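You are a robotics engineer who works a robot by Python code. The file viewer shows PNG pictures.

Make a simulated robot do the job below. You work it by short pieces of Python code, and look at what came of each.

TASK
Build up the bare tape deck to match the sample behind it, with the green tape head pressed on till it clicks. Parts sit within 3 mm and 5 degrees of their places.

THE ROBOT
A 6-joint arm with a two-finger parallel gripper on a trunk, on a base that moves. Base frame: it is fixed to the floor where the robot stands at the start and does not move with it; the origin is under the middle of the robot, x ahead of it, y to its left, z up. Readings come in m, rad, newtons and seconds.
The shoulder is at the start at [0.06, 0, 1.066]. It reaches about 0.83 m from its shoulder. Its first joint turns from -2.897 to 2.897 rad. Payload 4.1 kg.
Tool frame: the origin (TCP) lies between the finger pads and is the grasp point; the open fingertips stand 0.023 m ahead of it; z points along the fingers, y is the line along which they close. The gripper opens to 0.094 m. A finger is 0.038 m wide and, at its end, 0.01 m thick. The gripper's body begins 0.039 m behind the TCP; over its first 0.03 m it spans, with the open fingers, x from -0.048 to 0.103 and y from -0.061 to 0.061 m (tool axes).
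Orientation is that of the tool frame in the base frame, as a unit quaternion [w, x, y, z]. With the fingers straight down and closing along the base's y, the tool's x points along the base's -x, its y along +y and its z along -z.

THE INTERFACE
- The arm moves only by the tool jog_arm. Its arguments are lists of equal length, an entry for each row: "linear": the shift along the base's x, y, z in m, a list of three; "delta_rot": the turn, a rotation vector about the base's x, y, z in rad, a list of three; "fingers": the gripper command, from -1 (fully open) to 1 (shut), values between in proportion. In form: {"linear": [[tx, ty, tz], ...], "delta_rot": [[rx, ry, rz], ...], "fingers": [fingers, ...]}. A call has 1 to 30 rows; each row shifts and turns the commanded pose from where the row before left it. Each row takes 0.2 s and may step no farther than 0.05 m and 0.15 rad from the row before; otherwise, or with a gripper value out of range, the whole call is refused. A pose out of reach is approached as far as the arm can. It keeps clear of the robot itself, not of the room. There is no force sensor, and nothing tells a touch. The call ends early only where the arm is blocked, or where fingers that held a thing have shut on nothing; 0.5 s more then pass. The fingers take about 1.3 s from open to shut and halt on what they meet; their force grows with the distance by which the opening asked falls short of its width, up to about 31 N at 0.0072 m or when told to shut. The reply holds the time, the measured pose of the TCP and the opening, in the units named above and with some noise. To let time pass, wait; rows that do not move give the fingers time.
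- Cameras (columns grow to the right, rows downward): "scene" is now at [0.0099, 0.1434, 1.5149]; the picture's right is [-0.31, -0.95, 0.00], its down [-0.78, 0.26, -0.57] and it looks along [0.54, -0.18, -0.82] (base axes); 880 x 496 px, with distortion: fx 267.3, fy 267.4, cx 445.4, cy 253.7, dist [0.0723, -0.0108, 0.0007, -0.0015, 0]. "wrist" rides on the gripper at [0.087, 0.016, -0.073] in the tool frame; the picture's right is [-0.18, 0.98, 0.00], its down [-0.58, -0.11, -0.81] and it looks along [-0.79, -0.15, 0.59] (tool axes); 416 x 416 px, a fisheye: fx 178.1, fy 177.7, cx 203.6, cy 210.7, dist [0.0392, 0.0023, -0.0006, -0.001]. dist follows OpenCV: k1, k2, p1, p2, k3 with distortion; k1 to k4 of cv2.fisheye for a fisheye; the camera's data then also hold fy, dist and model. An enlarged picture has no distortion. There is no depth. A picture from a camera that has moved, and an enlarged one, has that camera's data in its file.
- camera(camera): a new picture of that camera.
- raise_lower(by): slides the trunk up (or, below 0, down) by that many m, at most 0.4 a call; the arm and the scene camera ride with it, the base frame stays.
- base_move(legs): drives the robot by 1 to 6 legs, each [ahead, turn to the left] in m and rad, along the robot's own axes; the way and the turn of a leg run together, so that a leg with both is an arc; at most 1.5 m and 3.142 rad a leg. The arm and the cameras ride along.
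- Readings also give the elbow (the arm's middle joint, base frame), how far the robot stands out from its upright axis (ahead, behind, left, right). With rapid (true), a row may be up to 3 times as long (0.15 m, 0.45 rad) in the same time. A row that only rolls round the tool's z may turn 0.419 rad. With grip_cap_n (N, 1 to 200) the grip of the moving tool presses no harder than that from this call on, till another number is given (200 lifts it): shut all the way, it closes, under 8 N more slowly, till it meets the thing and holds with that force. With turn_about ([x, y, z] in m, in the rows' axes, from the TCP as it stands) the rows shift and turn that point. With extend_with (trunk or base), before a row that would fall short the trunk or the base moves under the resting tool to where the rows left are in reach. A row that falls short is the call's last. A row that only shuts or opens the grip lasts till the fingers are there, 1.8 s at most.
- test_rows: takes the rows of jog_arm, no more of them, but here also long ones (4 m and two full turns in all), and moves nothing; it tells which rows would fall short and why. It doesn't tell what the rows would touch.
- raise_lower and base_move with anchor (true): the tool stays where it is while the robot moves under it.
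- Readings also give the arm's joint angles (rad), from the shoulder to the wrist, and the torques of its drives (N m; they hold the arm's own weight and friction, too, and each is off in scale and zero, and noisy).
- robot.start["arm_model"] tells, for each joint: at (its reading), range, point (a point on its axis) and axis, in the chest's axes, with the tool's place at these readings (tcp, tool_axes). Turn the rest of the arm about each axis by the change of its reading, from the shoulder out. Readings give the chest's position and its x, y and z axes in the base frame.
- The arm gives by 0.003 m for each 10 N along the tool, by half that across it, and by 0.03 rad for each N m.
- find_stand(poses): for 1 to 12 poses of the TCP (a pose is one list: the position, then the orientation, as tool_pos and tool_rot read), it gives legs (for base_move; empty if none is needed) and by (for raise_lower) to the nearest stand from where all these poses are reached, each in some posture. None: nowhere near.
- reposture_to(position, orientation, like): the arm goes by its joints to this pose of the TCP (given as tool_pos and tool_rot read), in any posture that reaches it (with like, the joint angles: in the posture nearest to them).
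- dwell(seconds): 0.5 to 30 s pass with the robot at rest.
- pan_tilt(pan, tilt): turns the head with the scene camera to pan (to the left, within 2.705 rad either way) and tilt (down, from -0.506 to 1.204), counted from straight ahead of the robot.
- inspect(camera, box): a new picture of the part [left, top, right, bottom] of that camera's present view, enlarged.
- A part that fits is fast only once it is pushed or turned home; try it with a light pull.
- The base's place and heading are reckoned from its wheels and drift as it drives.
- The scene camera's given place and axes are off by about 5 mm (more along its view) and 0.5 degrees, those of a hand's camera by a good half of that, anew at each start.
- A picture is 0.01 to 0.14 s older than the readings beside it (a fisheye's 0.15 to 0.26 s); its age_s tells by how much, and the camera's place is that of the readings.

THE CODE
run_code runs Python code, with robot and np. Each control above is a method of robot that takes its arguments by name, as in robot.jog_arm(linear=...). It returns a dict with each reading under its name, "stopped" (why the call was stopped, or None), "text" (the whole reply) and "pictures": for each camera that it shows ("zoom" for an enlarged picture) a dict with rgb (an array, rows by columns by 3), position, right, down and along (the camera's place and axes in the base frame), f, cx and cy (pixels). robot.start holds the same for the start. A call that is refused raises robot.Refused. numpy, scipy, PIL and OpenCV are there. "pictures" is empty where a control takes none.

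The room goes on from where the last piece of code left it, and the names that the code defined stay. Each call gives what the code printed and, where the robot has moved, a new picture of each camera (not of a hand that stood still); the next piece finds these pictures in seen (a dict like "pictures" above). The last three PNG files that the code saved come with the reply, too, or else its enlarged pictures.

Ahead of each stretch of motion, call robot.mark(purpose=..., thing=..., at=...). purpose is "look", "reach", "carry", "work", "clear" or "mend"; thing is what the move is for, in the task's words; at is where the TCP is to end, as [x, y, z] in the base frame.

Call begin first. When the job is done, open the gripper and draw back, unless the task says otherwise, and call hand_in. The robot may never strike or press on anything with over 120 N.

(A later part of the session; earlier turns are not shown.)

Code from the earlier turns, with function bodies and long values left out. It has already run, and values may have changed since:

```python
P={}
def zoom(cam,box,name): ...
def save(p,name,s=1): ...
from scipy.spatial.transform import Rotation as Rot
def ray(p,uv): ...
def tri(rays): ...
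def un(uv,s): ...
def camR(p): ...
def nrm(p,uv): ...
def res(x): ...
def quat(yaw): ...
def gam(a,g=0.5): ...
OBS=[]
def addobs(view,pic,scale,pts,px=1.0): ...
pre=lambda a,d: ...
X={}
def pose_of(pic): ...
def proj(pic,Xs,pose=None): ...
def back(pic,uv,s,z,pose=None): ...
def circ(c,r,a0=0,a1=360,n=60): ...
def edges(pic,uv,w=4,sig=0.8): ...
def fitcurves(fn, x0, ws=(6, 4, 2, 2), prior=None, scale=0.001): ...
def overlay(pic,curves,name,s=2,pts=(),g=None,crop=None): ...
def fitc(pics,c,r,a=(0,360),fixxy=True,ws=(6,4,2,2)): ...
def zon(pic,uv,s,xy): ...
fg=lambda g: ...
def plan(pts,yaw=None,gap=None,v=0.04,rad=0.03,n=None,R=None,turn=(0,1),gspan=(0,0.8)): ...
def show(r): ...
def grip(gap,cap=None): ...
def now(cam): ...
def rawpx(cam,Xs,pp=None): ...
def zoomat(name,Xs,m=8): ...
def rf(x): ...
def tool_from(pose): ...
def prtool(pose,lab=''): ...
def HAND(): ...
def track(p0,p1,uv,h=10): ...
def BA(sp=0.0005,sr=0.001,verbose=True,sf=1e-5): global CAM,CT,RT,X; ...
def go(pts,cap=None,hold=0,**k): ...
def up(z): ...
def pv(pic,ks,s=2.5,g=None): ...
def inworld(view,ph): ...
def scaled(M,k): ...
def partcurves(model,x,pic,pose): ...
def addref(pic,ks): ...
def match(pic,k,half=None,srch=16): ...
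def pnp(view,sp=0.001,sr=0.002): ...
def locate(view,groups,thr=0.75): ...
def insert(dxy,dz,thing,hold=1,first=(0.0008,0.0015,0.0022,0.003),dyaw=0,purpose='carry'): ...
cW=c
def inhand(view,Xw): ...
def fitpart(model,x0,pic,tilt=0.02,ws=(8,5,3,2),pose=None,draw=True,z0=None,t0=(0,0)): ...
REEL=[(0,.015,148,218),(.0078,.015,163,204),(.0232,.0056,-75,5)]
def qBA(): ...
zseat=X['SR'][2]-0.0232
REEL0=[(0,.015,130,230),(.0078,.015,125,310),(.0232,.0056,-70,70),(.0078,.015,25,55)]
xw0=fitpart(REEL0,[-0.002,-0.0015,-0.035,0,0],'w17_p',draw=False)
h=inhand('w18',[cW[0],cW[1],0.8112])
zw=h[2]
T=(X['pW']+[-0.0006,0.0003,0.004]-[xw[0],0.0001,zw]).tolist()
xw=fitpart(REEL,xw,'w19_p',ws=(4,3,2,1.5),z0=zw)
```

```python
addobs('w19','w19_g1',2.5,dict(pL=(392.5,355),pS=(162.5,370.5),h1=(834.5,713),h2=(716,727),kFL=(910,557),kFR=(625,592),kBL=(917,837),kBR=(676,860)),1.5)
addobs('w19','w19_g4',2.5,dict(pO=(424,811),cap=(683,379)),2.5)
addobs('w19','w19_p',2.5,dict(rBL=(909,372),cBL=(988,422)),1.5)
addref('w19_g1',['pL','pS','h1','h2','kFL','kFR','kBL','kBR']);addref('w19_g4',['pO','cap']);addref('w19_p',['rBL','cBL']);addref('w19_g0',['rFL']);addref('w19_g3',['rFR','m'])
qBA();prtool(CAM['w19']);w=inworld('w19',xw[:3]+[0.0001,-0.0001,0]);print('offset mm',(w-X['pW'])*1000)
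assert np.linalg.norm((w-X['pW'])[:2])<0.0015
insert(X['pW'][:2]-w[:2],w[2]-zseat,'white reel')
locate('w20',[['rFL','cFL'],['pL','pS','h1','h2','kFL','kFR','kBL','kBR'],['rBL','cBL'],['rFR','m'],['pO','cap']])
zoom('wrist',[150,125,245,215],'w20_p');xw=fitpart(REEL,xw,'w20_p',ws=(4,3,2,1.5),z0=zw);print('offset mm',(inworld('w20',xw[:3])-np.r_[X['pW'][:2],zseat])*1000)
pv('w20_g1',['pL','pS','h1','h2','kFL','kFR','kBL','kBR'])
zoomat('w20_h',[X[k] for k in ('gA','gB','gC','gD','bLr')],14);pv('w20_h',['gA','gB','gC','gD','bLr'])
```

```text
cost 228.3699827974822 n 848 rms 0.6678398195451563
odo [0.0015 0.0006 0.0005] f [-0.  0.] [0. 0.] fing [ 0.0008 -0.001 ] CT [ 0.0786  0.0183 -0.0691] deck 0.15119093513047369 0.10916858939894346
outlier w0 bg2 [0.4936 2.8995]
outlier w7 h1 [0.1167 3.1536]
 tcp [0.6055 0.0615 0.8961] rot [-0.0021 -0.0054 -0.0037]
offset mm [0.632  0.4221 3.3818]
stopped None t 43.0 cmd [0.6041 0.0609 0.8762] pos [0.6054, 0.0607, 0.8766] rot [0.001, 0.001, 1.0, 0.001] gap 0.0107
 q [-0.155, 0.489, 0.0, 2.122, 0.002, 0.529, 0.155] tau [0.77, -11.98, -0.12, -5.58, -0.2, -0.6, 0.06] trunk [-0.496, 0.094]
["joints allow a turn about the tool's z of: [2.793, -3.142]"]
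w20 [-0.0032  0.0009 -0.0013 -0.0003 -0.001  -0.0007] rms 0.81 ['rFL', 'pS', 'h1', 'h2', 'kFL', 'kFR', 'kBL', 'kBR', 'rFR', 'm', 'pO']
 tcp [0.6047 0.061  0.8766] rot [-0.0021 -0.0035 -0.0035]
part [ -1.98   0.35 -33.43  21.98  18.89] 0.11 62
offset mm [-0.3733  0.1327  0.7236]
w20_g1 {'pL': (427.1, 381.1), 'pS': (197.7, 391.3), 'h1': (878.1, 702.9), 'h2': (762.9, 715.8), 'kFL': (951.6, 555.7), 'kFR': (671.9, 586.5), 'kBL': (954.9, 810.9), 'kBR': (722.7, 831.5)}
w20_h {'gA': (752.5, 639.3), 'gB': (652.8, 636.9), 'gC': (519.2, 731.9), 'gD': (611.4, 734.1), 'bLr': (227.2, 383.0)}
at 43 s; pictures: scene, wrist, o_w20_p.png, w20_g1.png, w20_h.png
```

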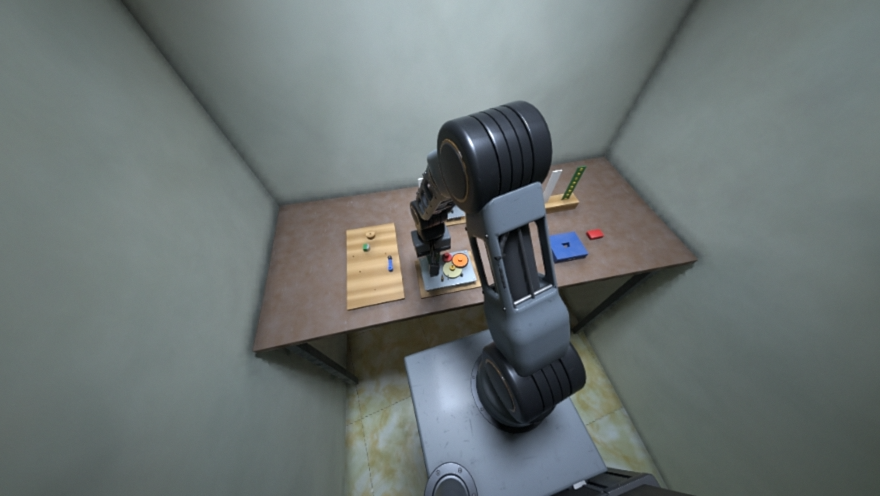

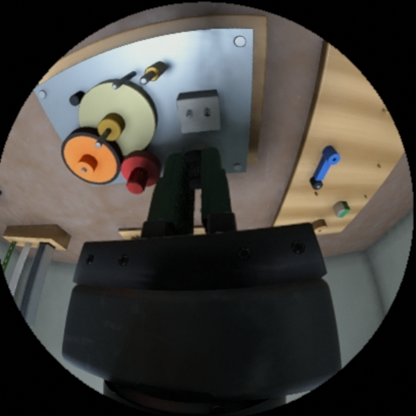

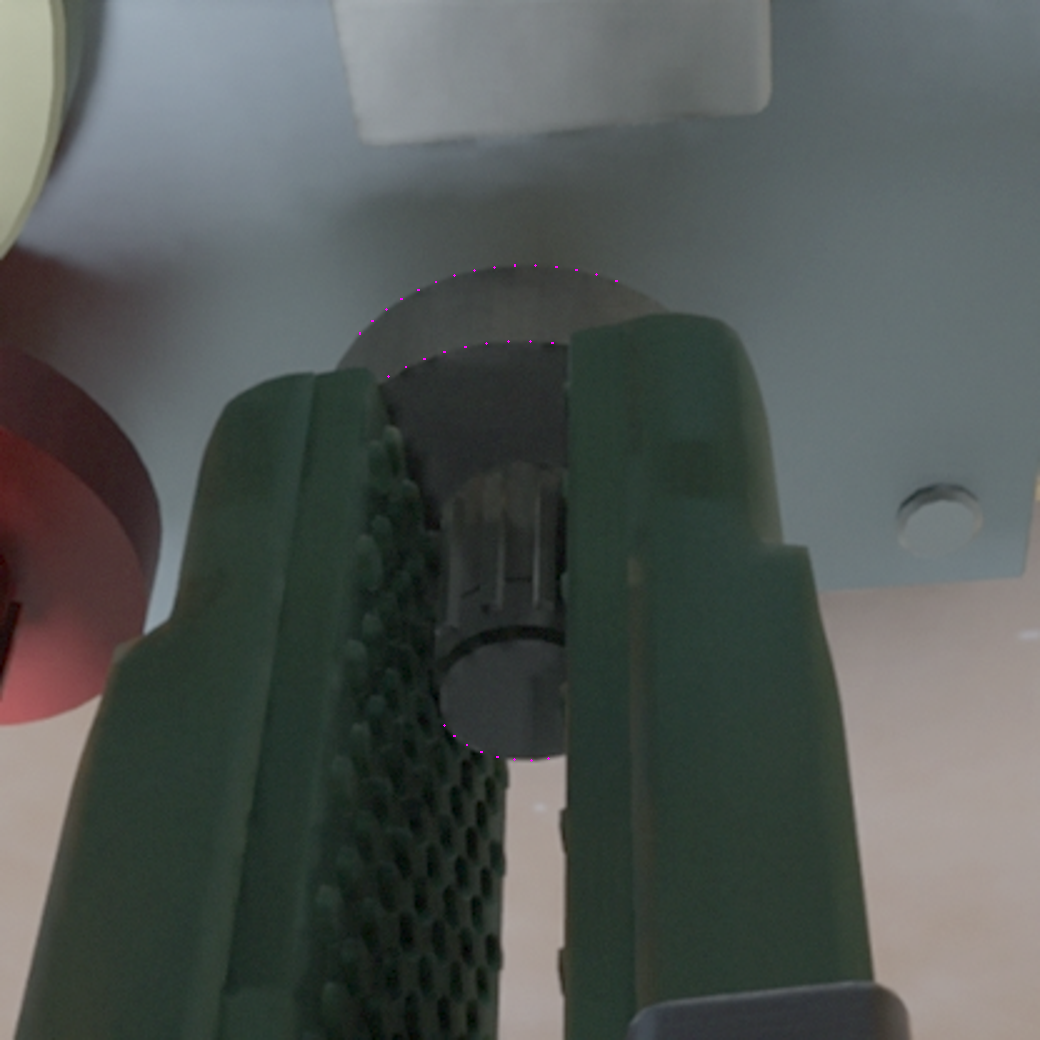

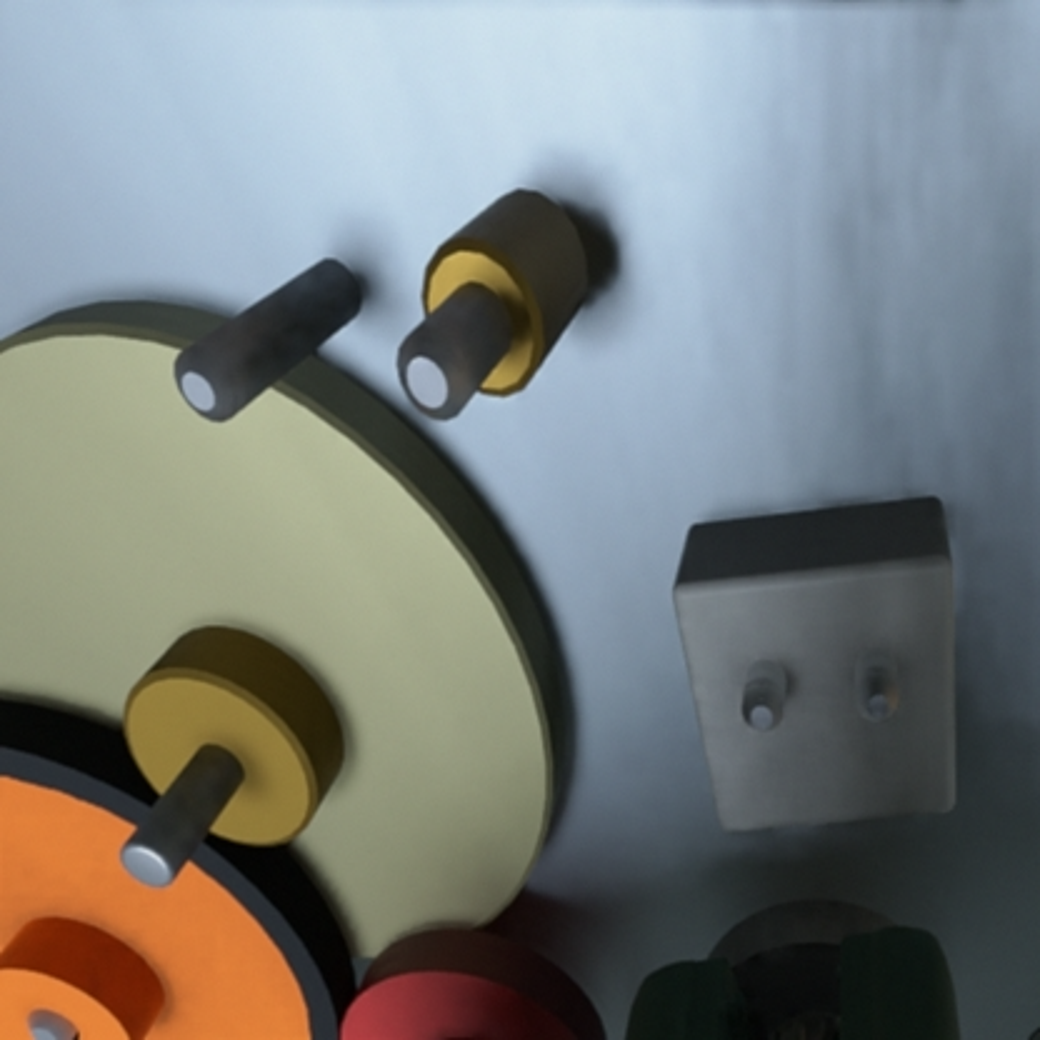

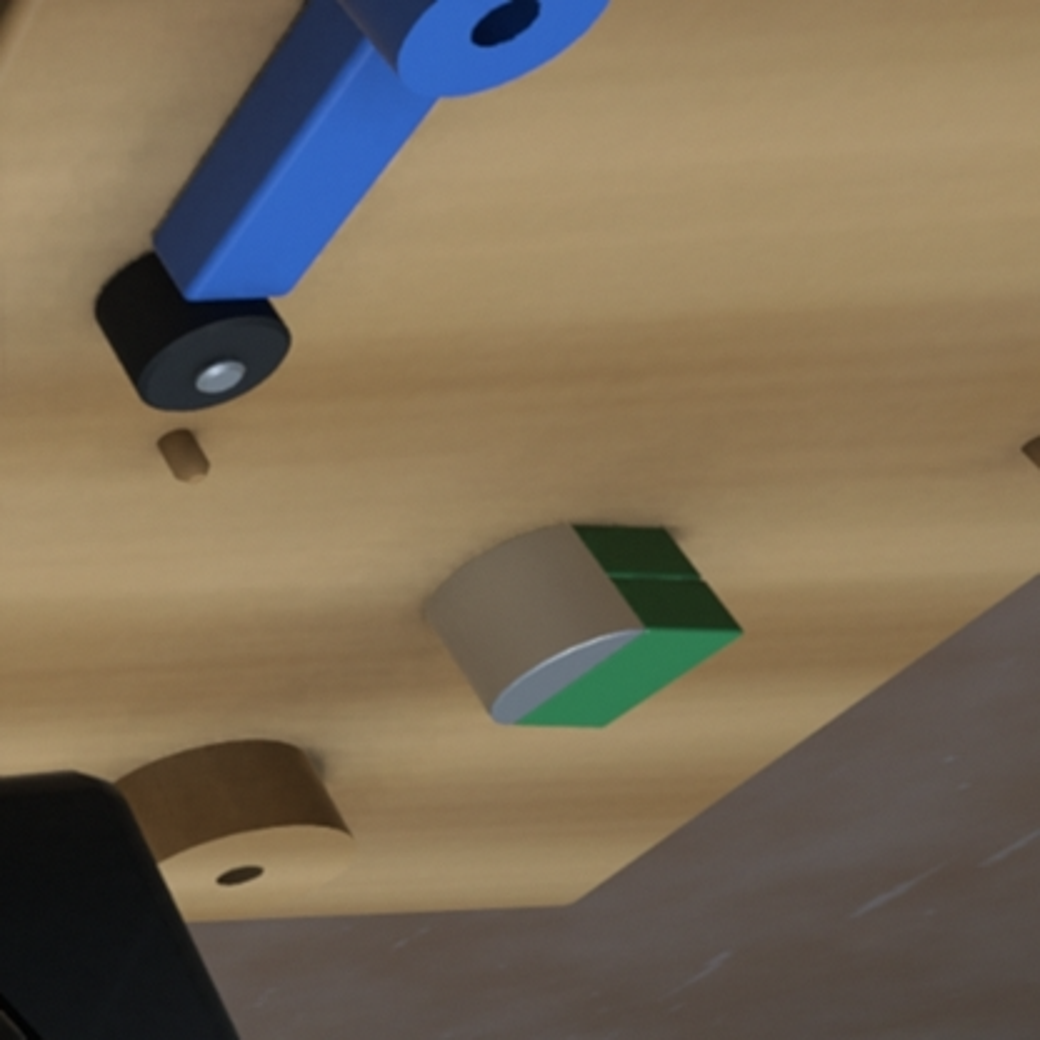

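```python
addobs('w20','w20_g1',2.5,dict(pL=(427,382),pS=(197.5,392),h1=(879,705),h2=(762,717.5),cap=(146,864)),1.5)
addobs('w20','w20_p',2.5,dict(rBL=(940,529),cBL=(1024,575)),1.5)
addobs('w20','w20_h',2.5,dict(gA=(743,631),gB=(645,628),gC=(514,724),gD=(604,726),bLr=(220.5,378)),1.5)
addref('w20_g1',['pL','pS','h1','h2','kFL','kFR','kBL','kBR','cap']);addref('w20_p',['rBL','cBL'])
qBA();prtool(CAM['w20'])
def s2d():
    ks=['rFL','rFR','rBL','cFL','cFR','cBL','cBR','pO','pL','pS','cap'];A=np.array([X['S'+k] for k in ks]);B=np.array([X[k] for k in ks])
    a,b=A.mean(0),B.mean(0);za=(A-a)[:,0]+1j*(A-a)[:,1];zb_=(B-b)[:,0]+1j*(B-b)[:,1];th=np.angle((zb_*za.conj()).sum());Rm=Rot.from_euler('z',th).as_matrix()
    f=lambda p:(np.array(p)-a)@Rm.T+b;print('turn',np.degrees(th),'resid',np.abs(f(A)-B).max(0)*1000);return f
S2D=s2d();ang=lambda v:np.arctan2(v[1],v[0])
dyaw=ang(X['rFL']-X['rFR']+X['rBL']-X['rBR'])-np.pi/2;print('deck yaw',np.degrees(dyaw),'pins',np.degrees(ang(X['h1']-X['h2']))-90,np.linalg.norm(X['h1']-X['h2']),'block',np.degrees(ang(X['kFL']-X['kFR']+X['kBL']-X['kBR']))-90)
RD=Rot.from_euler('z',dyaw).as_matrix();hc=(X['h1']+X['h2'])/2;print('hc',hc)
for k in ('SgFL','SgFR','SgBL','SgBR'): print(k,(S2D(X[k])-hc)@RD*1000)
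for k in ('kFL','kFR','kBL','kBR','h1','h2','pL','pW','pS'): print(k,(X[k]-hc)@RD*1000)
gc=np.mean([X[k] for k in ('gA','gB','gC','gD')],0);gyaw=ang(X['gC']-X['gB']+X['gD']-X['gA'])-np.pi/2;print(gc,np.degrees(gyaw),np.degrees(ang(X['gB']-X['gA']+X['gC']-X['gD'])))
RG=Rot.from_euler('z',gyaw).as_matrix()
for k in ('gA','gB','gC','gD'): print(k,(X[k]-gc)@RG*1000)
print('bottom',zon('w20_h',(666,527),2.5,X['gA']),zon('w20_h',(571,524),2.5,X['gB']),'seam',zon('w20_h',(702,580),2.5,X['gA']))
print('lever',np.degrees(ang(S2D(X['SLr'])-S2D(X['SpL']))),np.degrees(ang(X['bLr']-X['bL'])),np.linalg.norm((X['SLr']-X['Scap'])[:2]))
print(S2D(X['SR'])-X['pR'],S2D(X['SW'])-X['pW'])
T=[gc[0],gc[1],0.8365];rows,_=plan([up(0.925),[T[0],T[1],0.905],T],yaw=gyaw,turn=(0.1,0.88),gap=0.034,v=0.04);print(len(rows['fingers']),robot.test_rows(**rows)['text'])
```

```text
cost 247.7674824655684 n 888 rms 0.6812547313986334
odo [0.0017 0.0007 0.0006] f [-0.  0.] [0. 0.] fing [ 0.0008 -0.001 ] CT [ 0.0786  0.0183 -0.069 ] deck 0.151154364332935 0.10915695564146412
outlier w0 bg2 [0.5262 2.9342]
outlier w7 h1 [0.0589 3.3105]
 tcp [0.6046 0.0611 0.8769] rot [ 0.0005 -0.0054 -0.003 ]
turn 0.040421988207814535 resid [0.3156 0.4539 0.1984]
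deck yaw -5.3926078610777255 pins -4.673633018737263 0.009970456073737815 block -5.389866105115061
hc [0.5648 0.0697 0.8533]
SgFL [-6.1037 10.1455  9.3035]
SgFR [-5.7057 -9.6135  9.2933]
SgBL [5.9544 9.6937 9.3493]
SgBR [  5.8414 -10.0063   9.4201]
kFL [-7.8158 11.748  -7.1922]
kFR [ -7.7345 -11.8841  -7.3618]
kBL [13.8101 11.7963 -7.2053]
kBR [ 13.7311 -11.77    -7.1105]
h1 [-0.0626  4.9848  0.0199]
h2 [ 0.0626 -4.9848 -0.0199]
pL [-25.927  -20.0032  13.2248]
pW [39.0221 -4.7593  6.1197]
pS [-25.7856 -36.7206   7.3626]
[0.7316 0.2472 0.8265] -103.23748574546741 -103.35202528778812
gA [-5.8386 -9.796  -0.0324]
gB [ 5.8386 -9.7317 -0.0526]
gC [5.8982 9.7082 0.0912]
gD [-5.8982  9.8194 -0.0062]
bottom 0.8110098939471586 0.8109113833952653 seam 0.8188390968321572
lever -68.76191826112259 -7.900567793702783 0.008920697862800085
[ 0.0001 -0.      0.0066] [-0.0003 -0.0001  0.0068]
25 every row is in reach
at 43 s; pictures: scene, wrist
```

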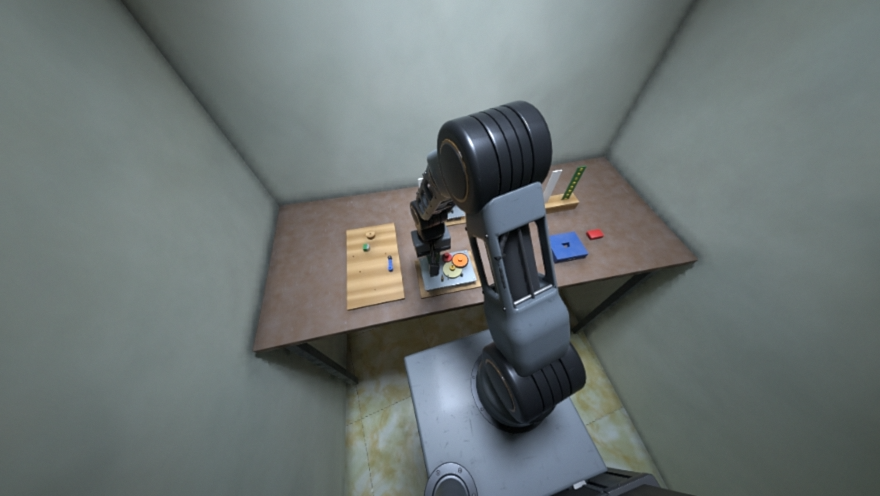

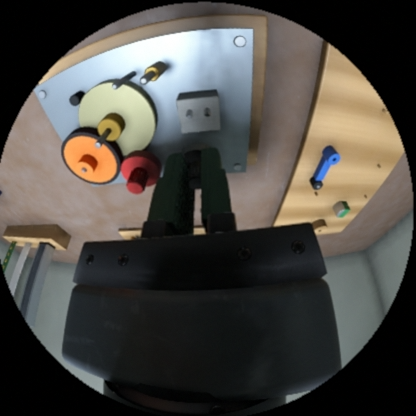

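```python
_plan0=plan
def plan(pts,rotrows=None,**k):
    rows,end=_plan0(pts,**k)
    if rotrows:
        a,b=rotrows;rv=np.sum(rows['delta_rot'],0);w=np.zeros(len(rows['fingers']));w[a:b]=1;w[a]=w[b-1]=0.35;w[a+1]=w[b-2]=0.75
        rows['delta_rot']=(w[:,None]/w.sum()*rv).tolist();assert np.linalg.norm(rv)/w.sum()<0.15
    assert np.linalg.norm(rows['linear'],axis=1).max()<0.05
    return rows,end
robot.mark(purpose='clear',thing='white reel',at=up(0.91))
r=grip(0.021)
T=[gc[0]-0.0005,gc[1]+0.0003,0.8385]
robot.mark(purpose='reach',thing='green tape head',at=T)
r=go([up(0.92),[T[0],T[1],0.9],T],yaw=np.radians(-103.2),n=18,rotrows=(1,16),gap=0.034,gspan=(0.25,0.7),hold=2)
prtool(now('wrist')[1],'given')
zoom('wrist',[150,125,245,215],'w21_p');pv('w21_p',['gA','gB','gC','gD'],g=.6)
```

```text
stopped None t 43.8 cmd [0.6041 0.0609 0.8762] pos [0.6056, 0.0596, 0.8758] rot [0.001, 0.001, 1.0, 0.001] gap 0.0207
 q [-0.154, 0.494, 0.0, 2.119, 0.002, 0.527, 0.155] tau [0.22, -13.86, -0.23, -4.37, -0.07, -0.07, 0.05] trunk [-0.496, 0.094]
["joints allow a turn about the tool's z of: [2.793, -3.142]"]
stopped None t 47.9 cmd [0.7311 0.2475 0.8385] pos [0.7329, 0.2481, 0.8367] rot [0.0, 0.783, 0.622, -0.002] gap 0.0336
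 q [-0.454, 0.995, 0.0, 1.286, -0.002, 0.866, 2.257] tau [0.36, -20.53, -0.13, -6.18, 0.0, -0.07, -0.01] trunk [-0.496, 0.094]
["joints allow a turn about the tool's z of: [0.698, -5.236]"]
given tcp [0.7318 0.2467 0.838 ] rot [-0.0044 -0.0016 -1.8022]
w21_p {'gA': (348.6, 653.5), 'gB': (400.4, 779.1), 'gC': (688.6, 744.3), 'gD': (663.1, 609.0)}
at 48 s; pictures: scene, wrist, w21_p.png
```

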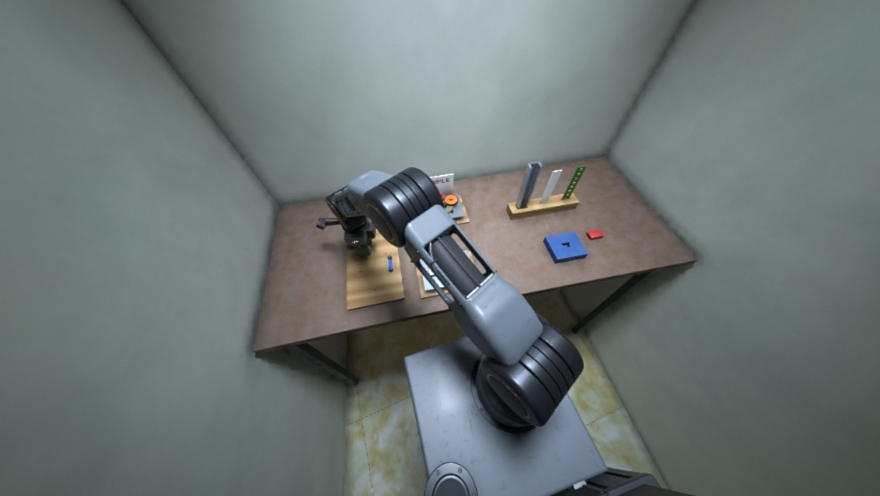

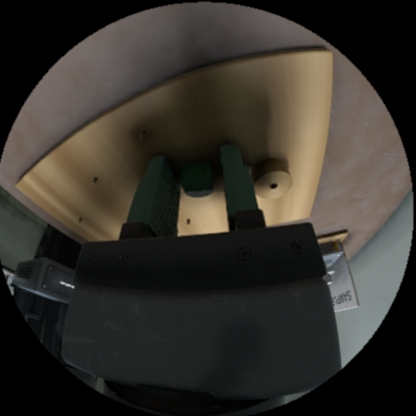

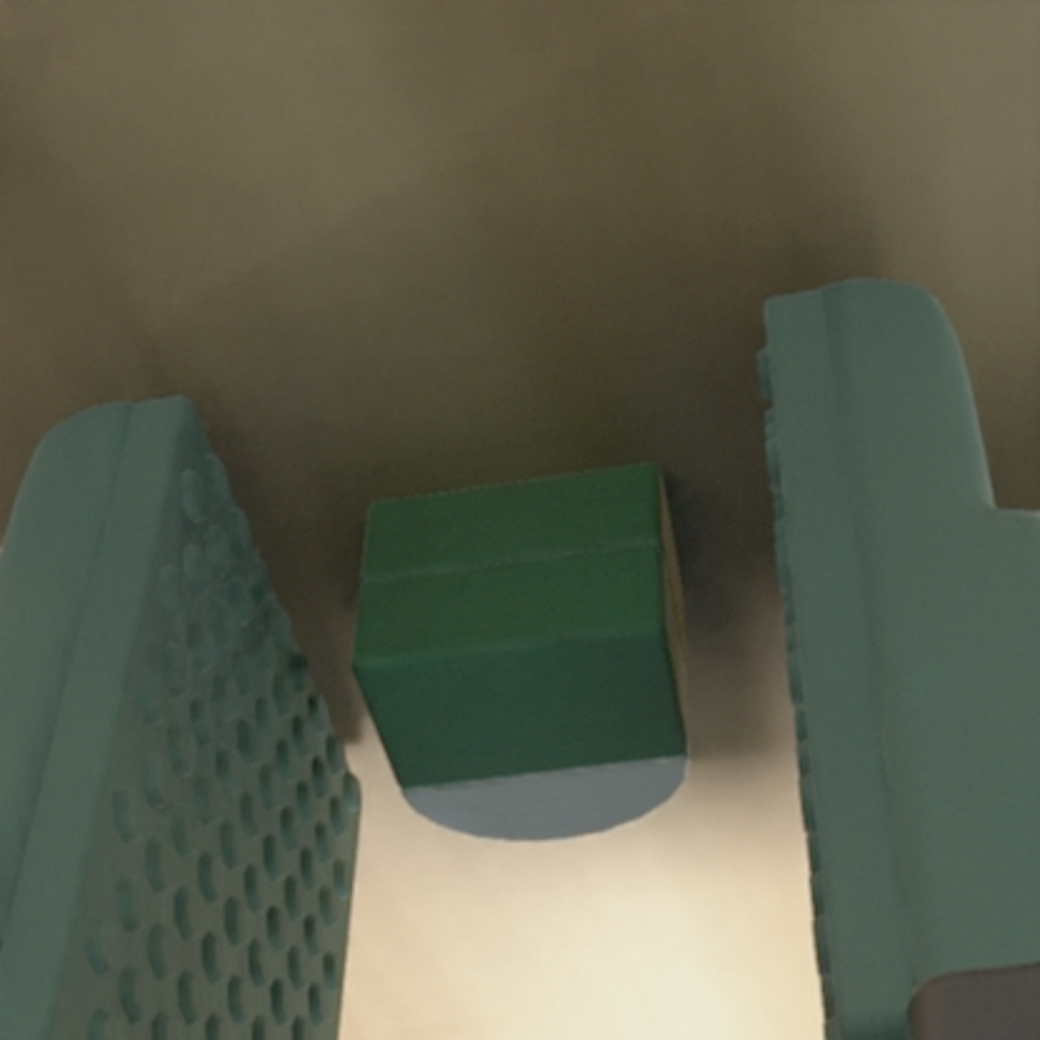

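```python
addobs('w21','w21_p',2.5,dict(gA=(352,669),gB=(404,789),gC=(686,756),gD=(665,626)),2.5)
zoom('wrist',[245,150,300,205],'w21_h');zoom('wrist',[72,120,150,228],'w21_g')
r=grip(0.0)
zoom('wrist',[165,145,235,210],'w22_p');save(gam(P['w22_p']['rgb'],.6),'w22_p',2.5)
zoom('wrist',[245,150,300,205],'w22_h');save(P['w22_h'],'w22_h',1.5)
zoom('wrist',[72,120,150,228],'w22_g');pv('w22_g',['bg1','bg2','bg3'],g=.7)
```

```text
stopped None t 48.7 cmd [0.7311 0.2475 0.8385] pos [0.733, 0.2483, 0.8366] rot [0.0, 0.783, 0.622, -0.002] gap 0.019
 q [-0.454, 0.995, 0.0, 1.285, -0.002, 0.866, 2.257] tau [0.41, -20.09, -0.2, -6.29, -0.01, -0.01, 0.03] trunk [-0.496, 0.094]
["joints allow a turn about the tool's z of: [0.698, -5.236]"]
w22_g {'bg1': (282.7, 989.8), 'bg2': (427.9, 651.1), 'bg3': (853.0, 282.3)}
at 49 s; pictures: scene, wrist, w22_p.png, w22_h.png, w22_g.png
```

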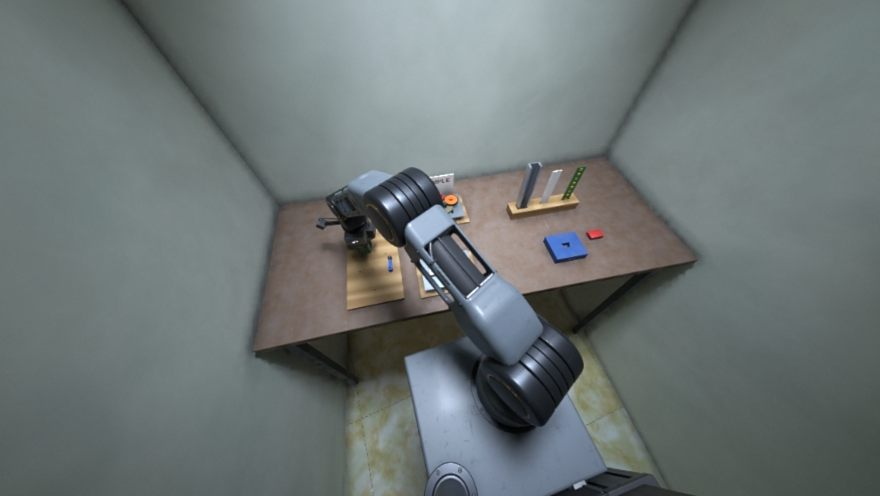

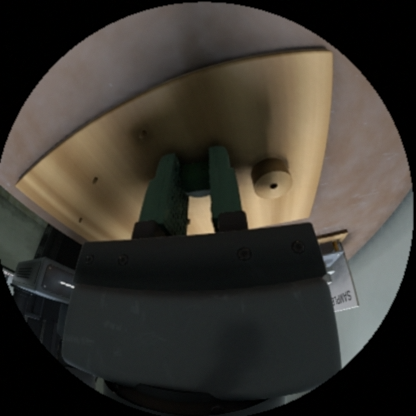

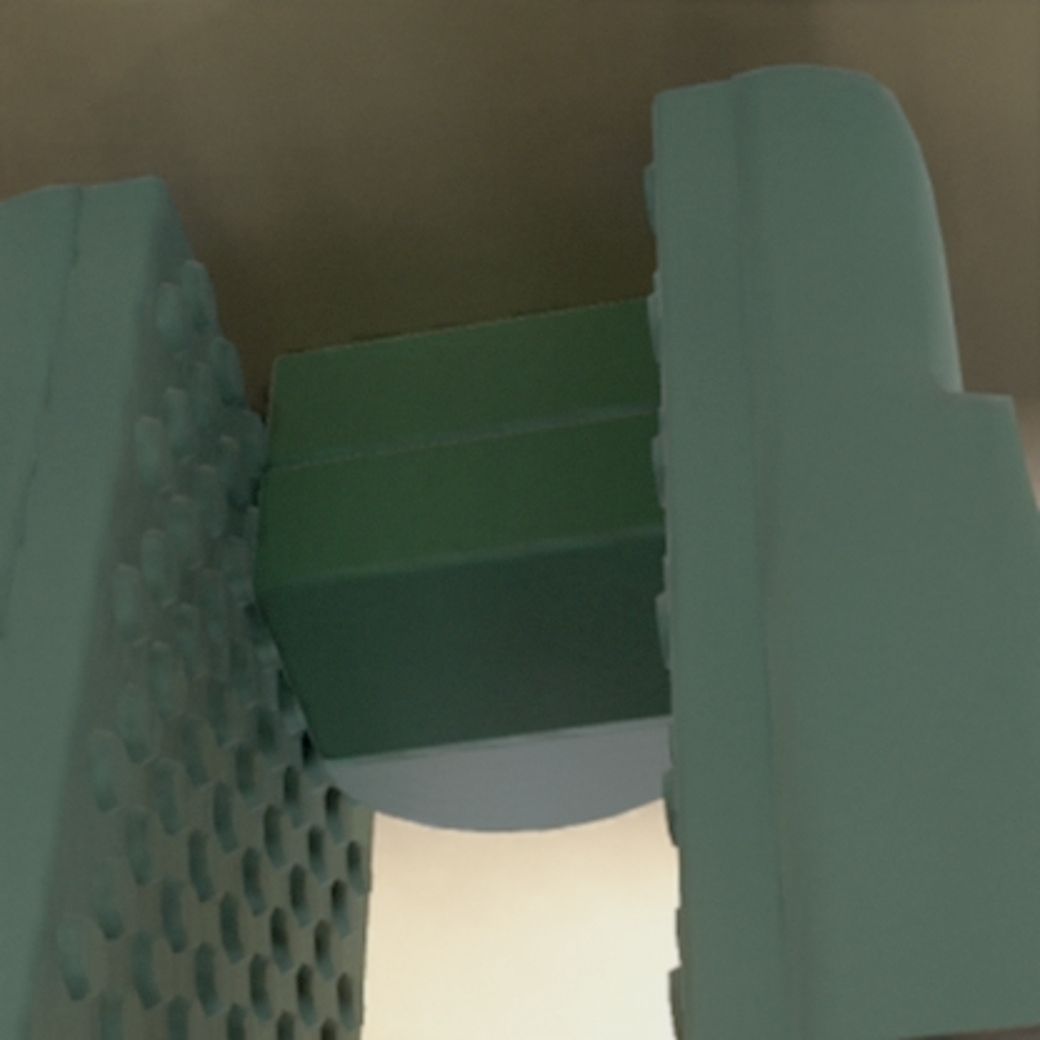

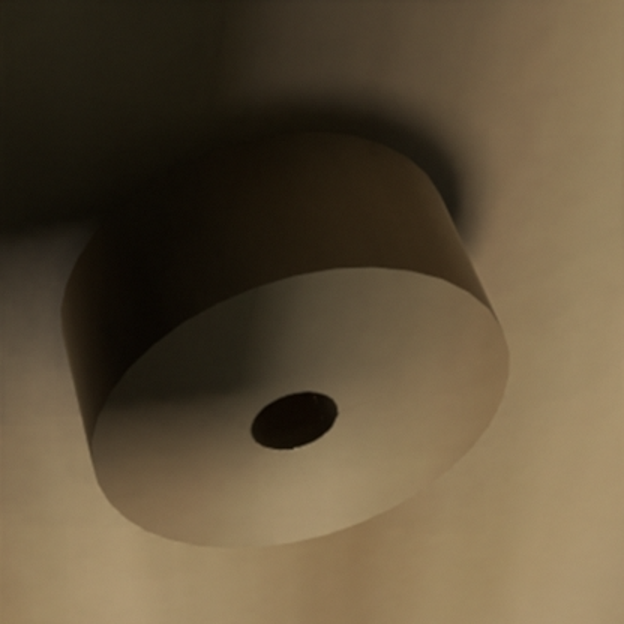

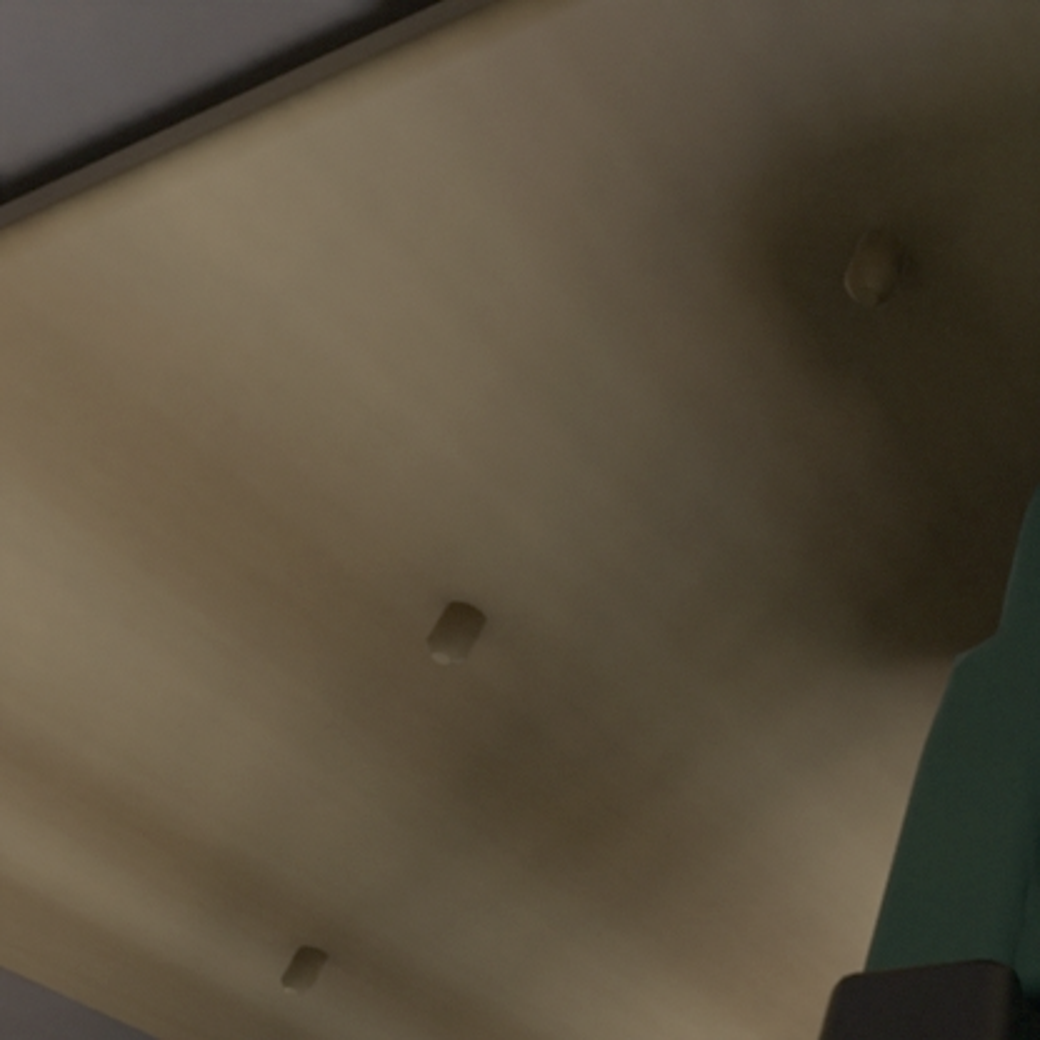

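```python
addobs('w22','w22_g',2.5,dict(bg1=(289,990),bg2=(441,658),bg3=(864,291)),2)
addobs('w22','w22_h',1.5,dict(hold=(294.5,420.5)),1.5)
addobs('w6','w6_b',2.5,dict(hold=(177,898)),1.5);addobs('w20','w20_h',2.5,dict(hold=(240,876)),1.5);addobs('s6','s6_h',1,dict(hold=(440.5,235.5)),1.5)
u=track('w22_h','w21_h',[un((294.5,420.5),1.5)],40);addobs('w21','w21_h',1,dict(hold=u[0]),1);print(u,un((294.5,420.5),1.5))
u0=np.array([un(q,2.5) for q in((289,990),(441,658),(864,291))]);u=track('w22_g','w21_g',u0,14);print(u-u0);addobs('w21','w21_g',1,dict(zip(['bg1','bg2','bg3'],u)),1)
qBA();prtool(CAM['w21']);prtool(CAM['w22'])
gc=np.mean([X[k] for k in ('gA','gB','gC','gD')],0);print(inhand('w21',gc)*1000,inhand('w22',gc)*1000);zg=inhand('w22',gc)[2]
def seg(a,b,n=25,t=(0.08,0.92)): return np.array(a)+np.linspace(*t,n)[:,None]*(np.array(b)-np.array(a))
def headcurves(x,pic,pose,full=False):
    R=Rot.from_rotvec(x[3:6]).as_matrix();a,b,h=0.00595,0.0099,0.0156;t=(0.08,0.92) if full else (0.08,0.8)
    L=[seg([-a,-b,-h],[-a,b,-h],t=t),seg([-a,-b,-0.0002],[-a,b,-0.0002],t=t),seg([a,-b,0],[a,b,0],t=t),seg([-a,-b,-h],[-a,-b,0]),seg([-a,-b,0],[a,-b,0])]
    if full: L+=[seg([-a,b,-h],[-a,b,0]),seg([-a,b,0],[a,b,0])]
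    return [(pic,proj(pic,l@R.T+x[:3],pose)) for l in L]
def fithead(x0,pic,z0=None,full=False,ws=(6,4,3,2),draw=True,pose=None,sz=0.0002):
    pose=pose or HAND()
    x,m,n=fitcurves(lambda x:headcurves(x,pic,pose,full),x0,ws,prior=lambda x:np.tile(np.r_[x[3:5]/0.01*0.1,[] if z0 is None else (x[2]-z0)/sz*.3],10))
    print('head',np.round(x*1000,2),round(m,2),n)
    if draw: overlay(pic,[c[1] for c in headcurves(x,pic,pose,full)],'o_'+pic,2.5,g=.6)
    return x
xh0=fithead(np.r_[inhand('w21',gc),0,0,0],'w21_p',None,True)
xh0=fithead(np.r_[inhand('w21',gc),0,0,0],'w21_p',inhand('w21',gc)[2],True)
xh=fithead(np.r_[inhand('w22',gc),0,0,0],'w22_p',zg)
```

```text
[[196.9108 280.5995]] (196.16666666666666, 280.1666666666667)
[[  0.3247  -0.331 ]
 [ 89.576  -51.8068]
 [ -0.22    -0.0405]]
cost 3325.402622735684 n 918 rms 2.552675701855728
odo [0.0025 0.0015 0.    ] f [0. 0.] [0. 0.] fing [ 0.0011 -0.0008] CT [ 0.0794  0.0187 -0.0698] deck 0.15076504918801098 0.10884015237907536
outlier s0 bg3 [-1.3081  3.7695]
outlier w0 bg2 [-2.3139  5.2755]
outlier s1 bg2 [ 1.6396 -4.5969]
outlier s1 bg3 [-0.2487  3.8475]
outlier w1 bg2 [-2.2014 10.4784]
outlier s2 bg2 [ 1.9812 -5.2238]
outlier s2 bg3 [0.1663 3.3424]
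outlier w7 h1 [0.03   3.2758]
outlier w21 gA [ 6.8383 -0.2232]
outlier w21 gB [ 4.6732 -1.3943]
outlier w22 bg1 [-1.8086  3.4088]
outlier w22 bg2 [ 10.3827 -12.1249]
outlier w22 bg3 [-8.2158  0.7761]
outlier w22 hold [0.9682 4.6982]
outlier w21 hold [-3.5152 -6.5786]
outlier w21 bg1 [ 21.562  -14.0887]
outlier w21 bg2 [-51.8835  29.9098]
outlier w21 bg3 [21.4325 -2.0772]
 tcp [0.7319 0.2505 0.8433] rot [-0.0063  0.0101 -1.7974]
 tcp [0.7323 0.2464 0.8369] rot [-0.0006 -0.0087 -1.8041]
[  4.742   -0.9995 -15.419 ] [ 0.8143 -2.5484 -8.9867]
head [  0.42  -0.49 -11.37  -8.34   0.23 -19.46] 0.18 186
head [  0.46  -0.5  -11.4   -9.17   0.12 -20.04] 0.19 197
head [  0.51  -2.34  -9.   -45.32  17.29 -23.45] 0.31 70
at 49 s; pictures: o_w21_p.png, o_w22_p.png
```

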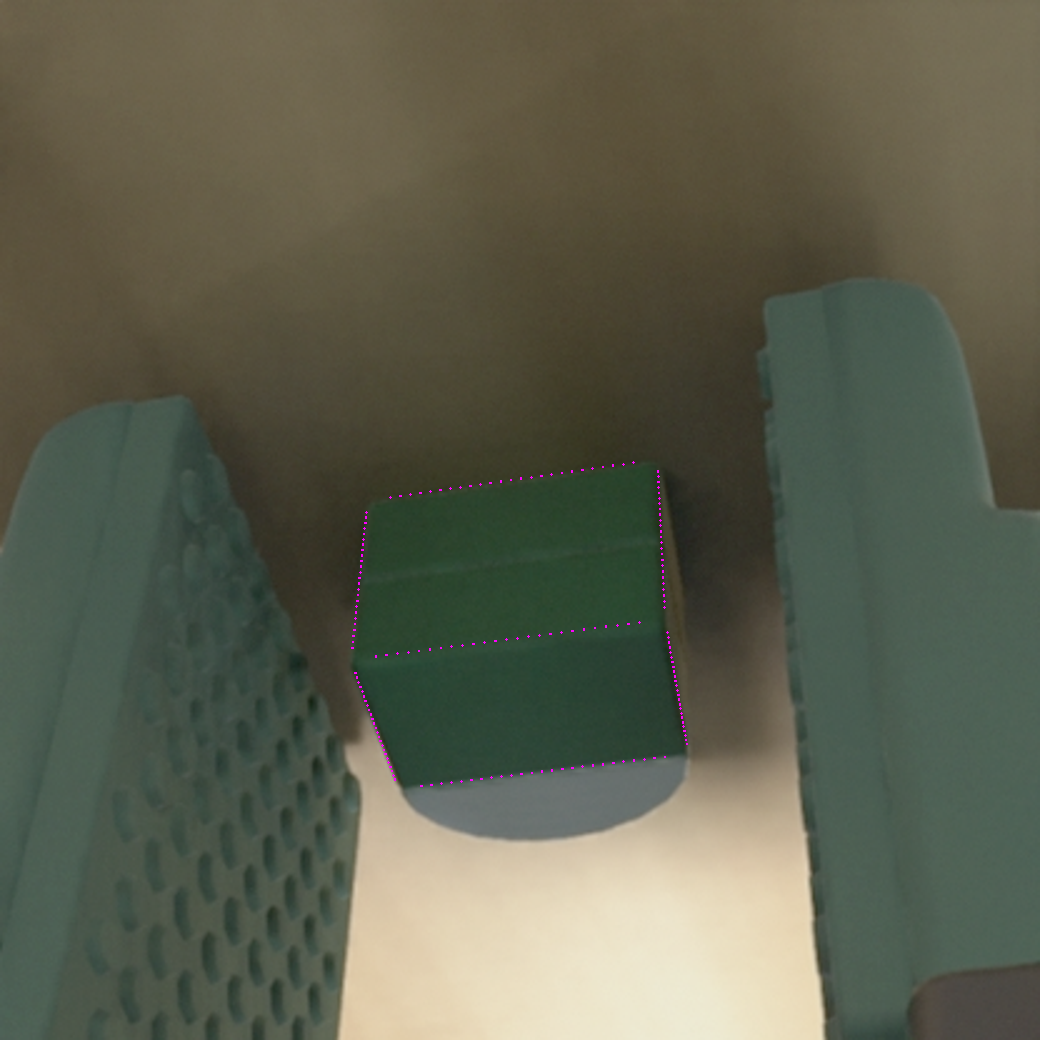

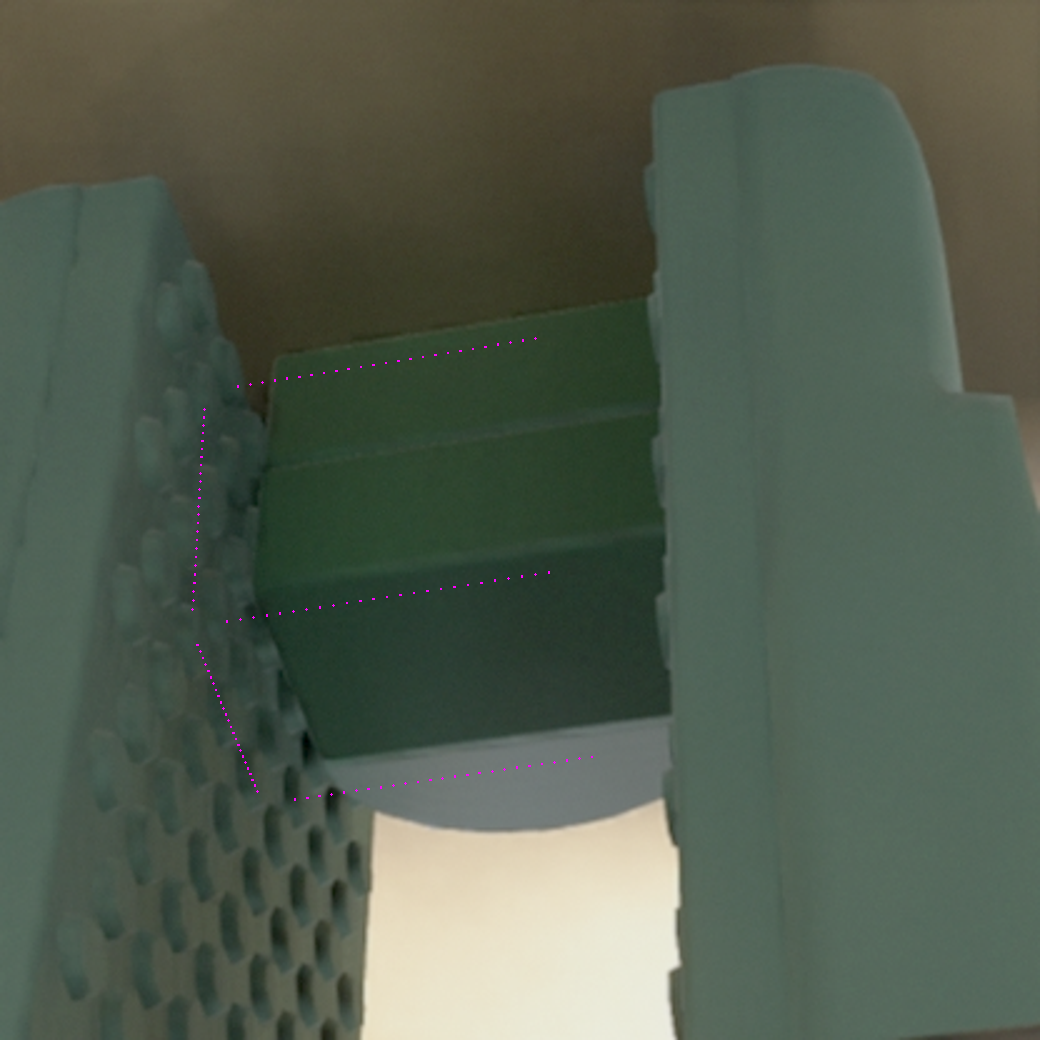

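```python
OBS[:]=[o for o in OBS if o[:2] not in(('w21','bg2'),('w7','h1'),('w0','bg2'))]
qBA();prtool(CAM['w21']);prtool(CAM['w22'])
gc=np.mean([X[k] for k in ('gA','gB','gC','gD')],0);print(inhand('w21',gc)*1000,inhand('w22',gc)*1000);zg=inhand('w22',gc)[2]
gyaw=ang(X['gC']-X['gB']+X['gD']-X['gA'])-np.pi/2;print(gyaw)
xh0=fithead(np.r_[inhand('w21',gc),0,0,0],'w21_p',None,True,draw=False)
xh0=fithead(np.r_[inhand('w21',gc),0,0,0],'w21_p',inhand('w21',gc)[2],True,draw=False)
xh=fithead(np.r_[inhand('w22',gc),0,0,0],'w22_p',zg)
```

```text
cost 241.93013682754668 n 912 rms 0.6600218765438712
odo [0.0018 0.0008 0.0005] f [0. 0.] [0. 0.] fing [ 0.0009 -0.0009] CT [ 0.0789  0.0184 -0.0693] deck 0.1510239315730425 0.10906801045920125
 tcp [0.7318 0.2474 0.8382] rot [-0.0047 -0.0015 -1.8017]
 tcp [0.7319 0.2474 0.8383] rot [-0.0043 -0.002  -1.8017]
[  0.6099  -0.4954 -11.3135] [  0.6679  -0.5237 -11.4321]
-1.802683060229162
head [  0.98  -0.62 -11.95  -6.71   0.37 -19.37] 0.18 186
head [  0.81  -0.59 -11.77  -2.76   0.14 -16.34] 0.2 196
head [  2.48  -0.32 -12.83   0.07  55.97   2.7 ] 0.24 148
at 49 s; pictures: o_w22_p.png
```

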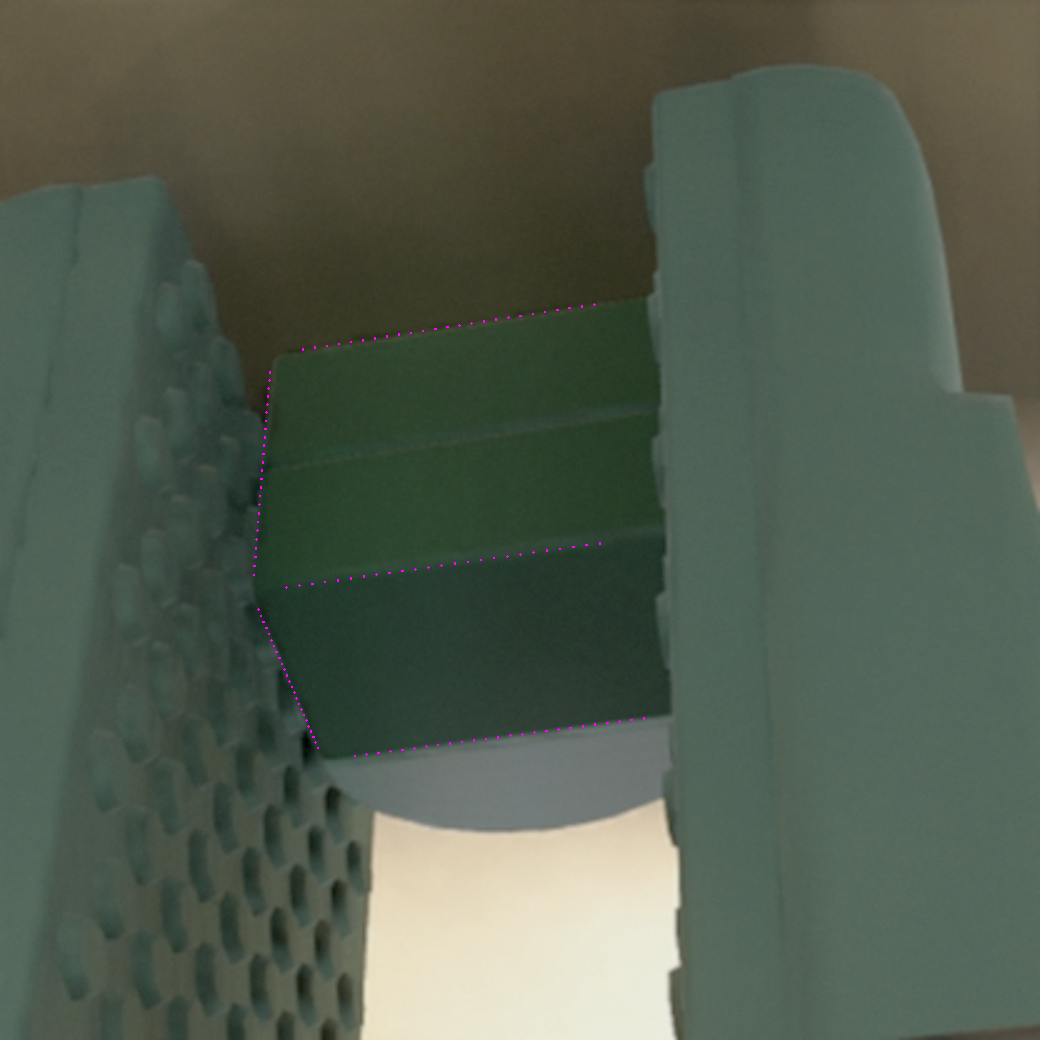

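```python
def headcurves(x,pic,pose,full=False):
    R=Rot.from_rotvec(x[3:6]).as_matrix();a,b,h=0.00595,0.0099,0.0155;t=(0.08,0.92) if full else (0.08,0.8)
    L=[seg([-a,-b,-h],[-a,b,-h],t=t),seg([a,-b,0],[a,b,0],t=t),seg([-a,-b,-h],[-a,-b,0]),seg([-a,-b,0],[a,-b,0])]
    if full: L+=[seg([-a,b,-h],[-a,b,0]),seg([-a,b,0],[a,b,0])]
    return [(pic,proj(pic,l@R.T+x[:3],pose)) for l in L]
def fithead(x0,pic,free=(0,1,5),full=False,ws=(6,4,3,2),draw=True,pose=None):
    pose=pose or HAND();free=list(free)
    def f(y):
        x=np.array(x0,float);x[free]=y;return x
    y,m,n=fitcurves(lambda y:headcurves(f(y),pic,pose,full),np.array(x0)[free],ws);x=f(y)
    print('head',np.round(x*1000,2),round(m,2),n)
    if draw: overlay(pic,[c[1] for c in headcurves(x,pic,pose,full)],'o_'+pic,2.5,g=.6)
    return x
xh0=fithead(np.r_[inhand('w21',gc),0,0,0],'w21_p',full=True,draw=False)
xh=fithead(np.r_[inhand('w22',gc),0,0,0],'w22_p',draw=False)
assert abs(xh[0]-0.0007)<0.0007 and abs(xh[1])<0.0007
hc=(X['h1']+X['h2'])/2;dyaw=ang(X['rFL']-X['rFR']+X['rBL']-X['rBR'])-np.pi/2;RD=Rot.from_euler('z',dyaw).as_matrix()
T=(hc+[-0.0005,0,0.004+0.0158]-RD@xh[:3]).tolist()
robot.mark(purpose='carry',thing='green tape head',at=T)
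r=go([up(0.905),[T[0],T[1],0.925],T],yaw=dyaw+0.002,n=18,rotrows=(1,16),rad=0.035,hold=2)
locate('w23',[['rFL','cFL'],['pL','pS','kFL','kFR'],['rBL','cBL'],['rFR','m'],['pO','cap']])
zoom('wrist',[165,135,235,210],'w23_p');xh=fithead(xh,'w23_p');print('offset mm',(inworld('w23',xh[:3]-[0,0,.0158])-hc)*1000)
pv('w23_g1',['pL','pS','kFL','kFR','h1','h2']);pv('w23_g4',['pO','cap'])
```

```text
head [  0.37  -0.48 -11.31   0.     0.   -10.87] 0.36 144
head [  0.69   0.17 -11.43   0.     0.     8.48] 0.41 96
stopped None t 52.9 cmd [0.5634 0.0696 0.8848] pos [0.5628, 0.069, 0.8842] rot [0.0, 0.046, 0.999, -0.001] gap 0.019
 q [-0.199, 0.387, 0.0, 2.265, -0.002, 0.487, 0.295] tau [0.18, -11.22, -0.15, -4.58, 0.01, -0.08, 0.05] trunk [-0.496, 0.094]
["joints allow a turn about the tool's z of: [2.618, -3.316]"]
w23 [-0.0037  0.0021  0.0023  0.0001  0.0003  0.0004] rms 0.87 ['rFL', 'pS', 'kFR', 'rFR', 'm', 'cap']
 tcp [0.5641 0.0696 0.8845] rot [-0.0052  0.0001 -0.0925]
head [  0.92   0.19 -11.43   0.     0.     9.08] 0.7 98
offset mm [ 0.4697 -0.1661  3.7355]
w23_g1 {'pL': (384.9, 548.9), 'pS': (160.6, 537.0), 'kFL': (924.9, 527.9), 'kFR': (622.8, 575.7), 'h1': (854.4, 685.5), 'h2': (728.8, 704.0)}
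w23_g4 {'pO': (396.2, 686.0), 'cap': (724.3, 364.8)}
at 53 s; pictures: scene, wrist, o_w23_p.png, w23_g1.png, w23_g4.png
```

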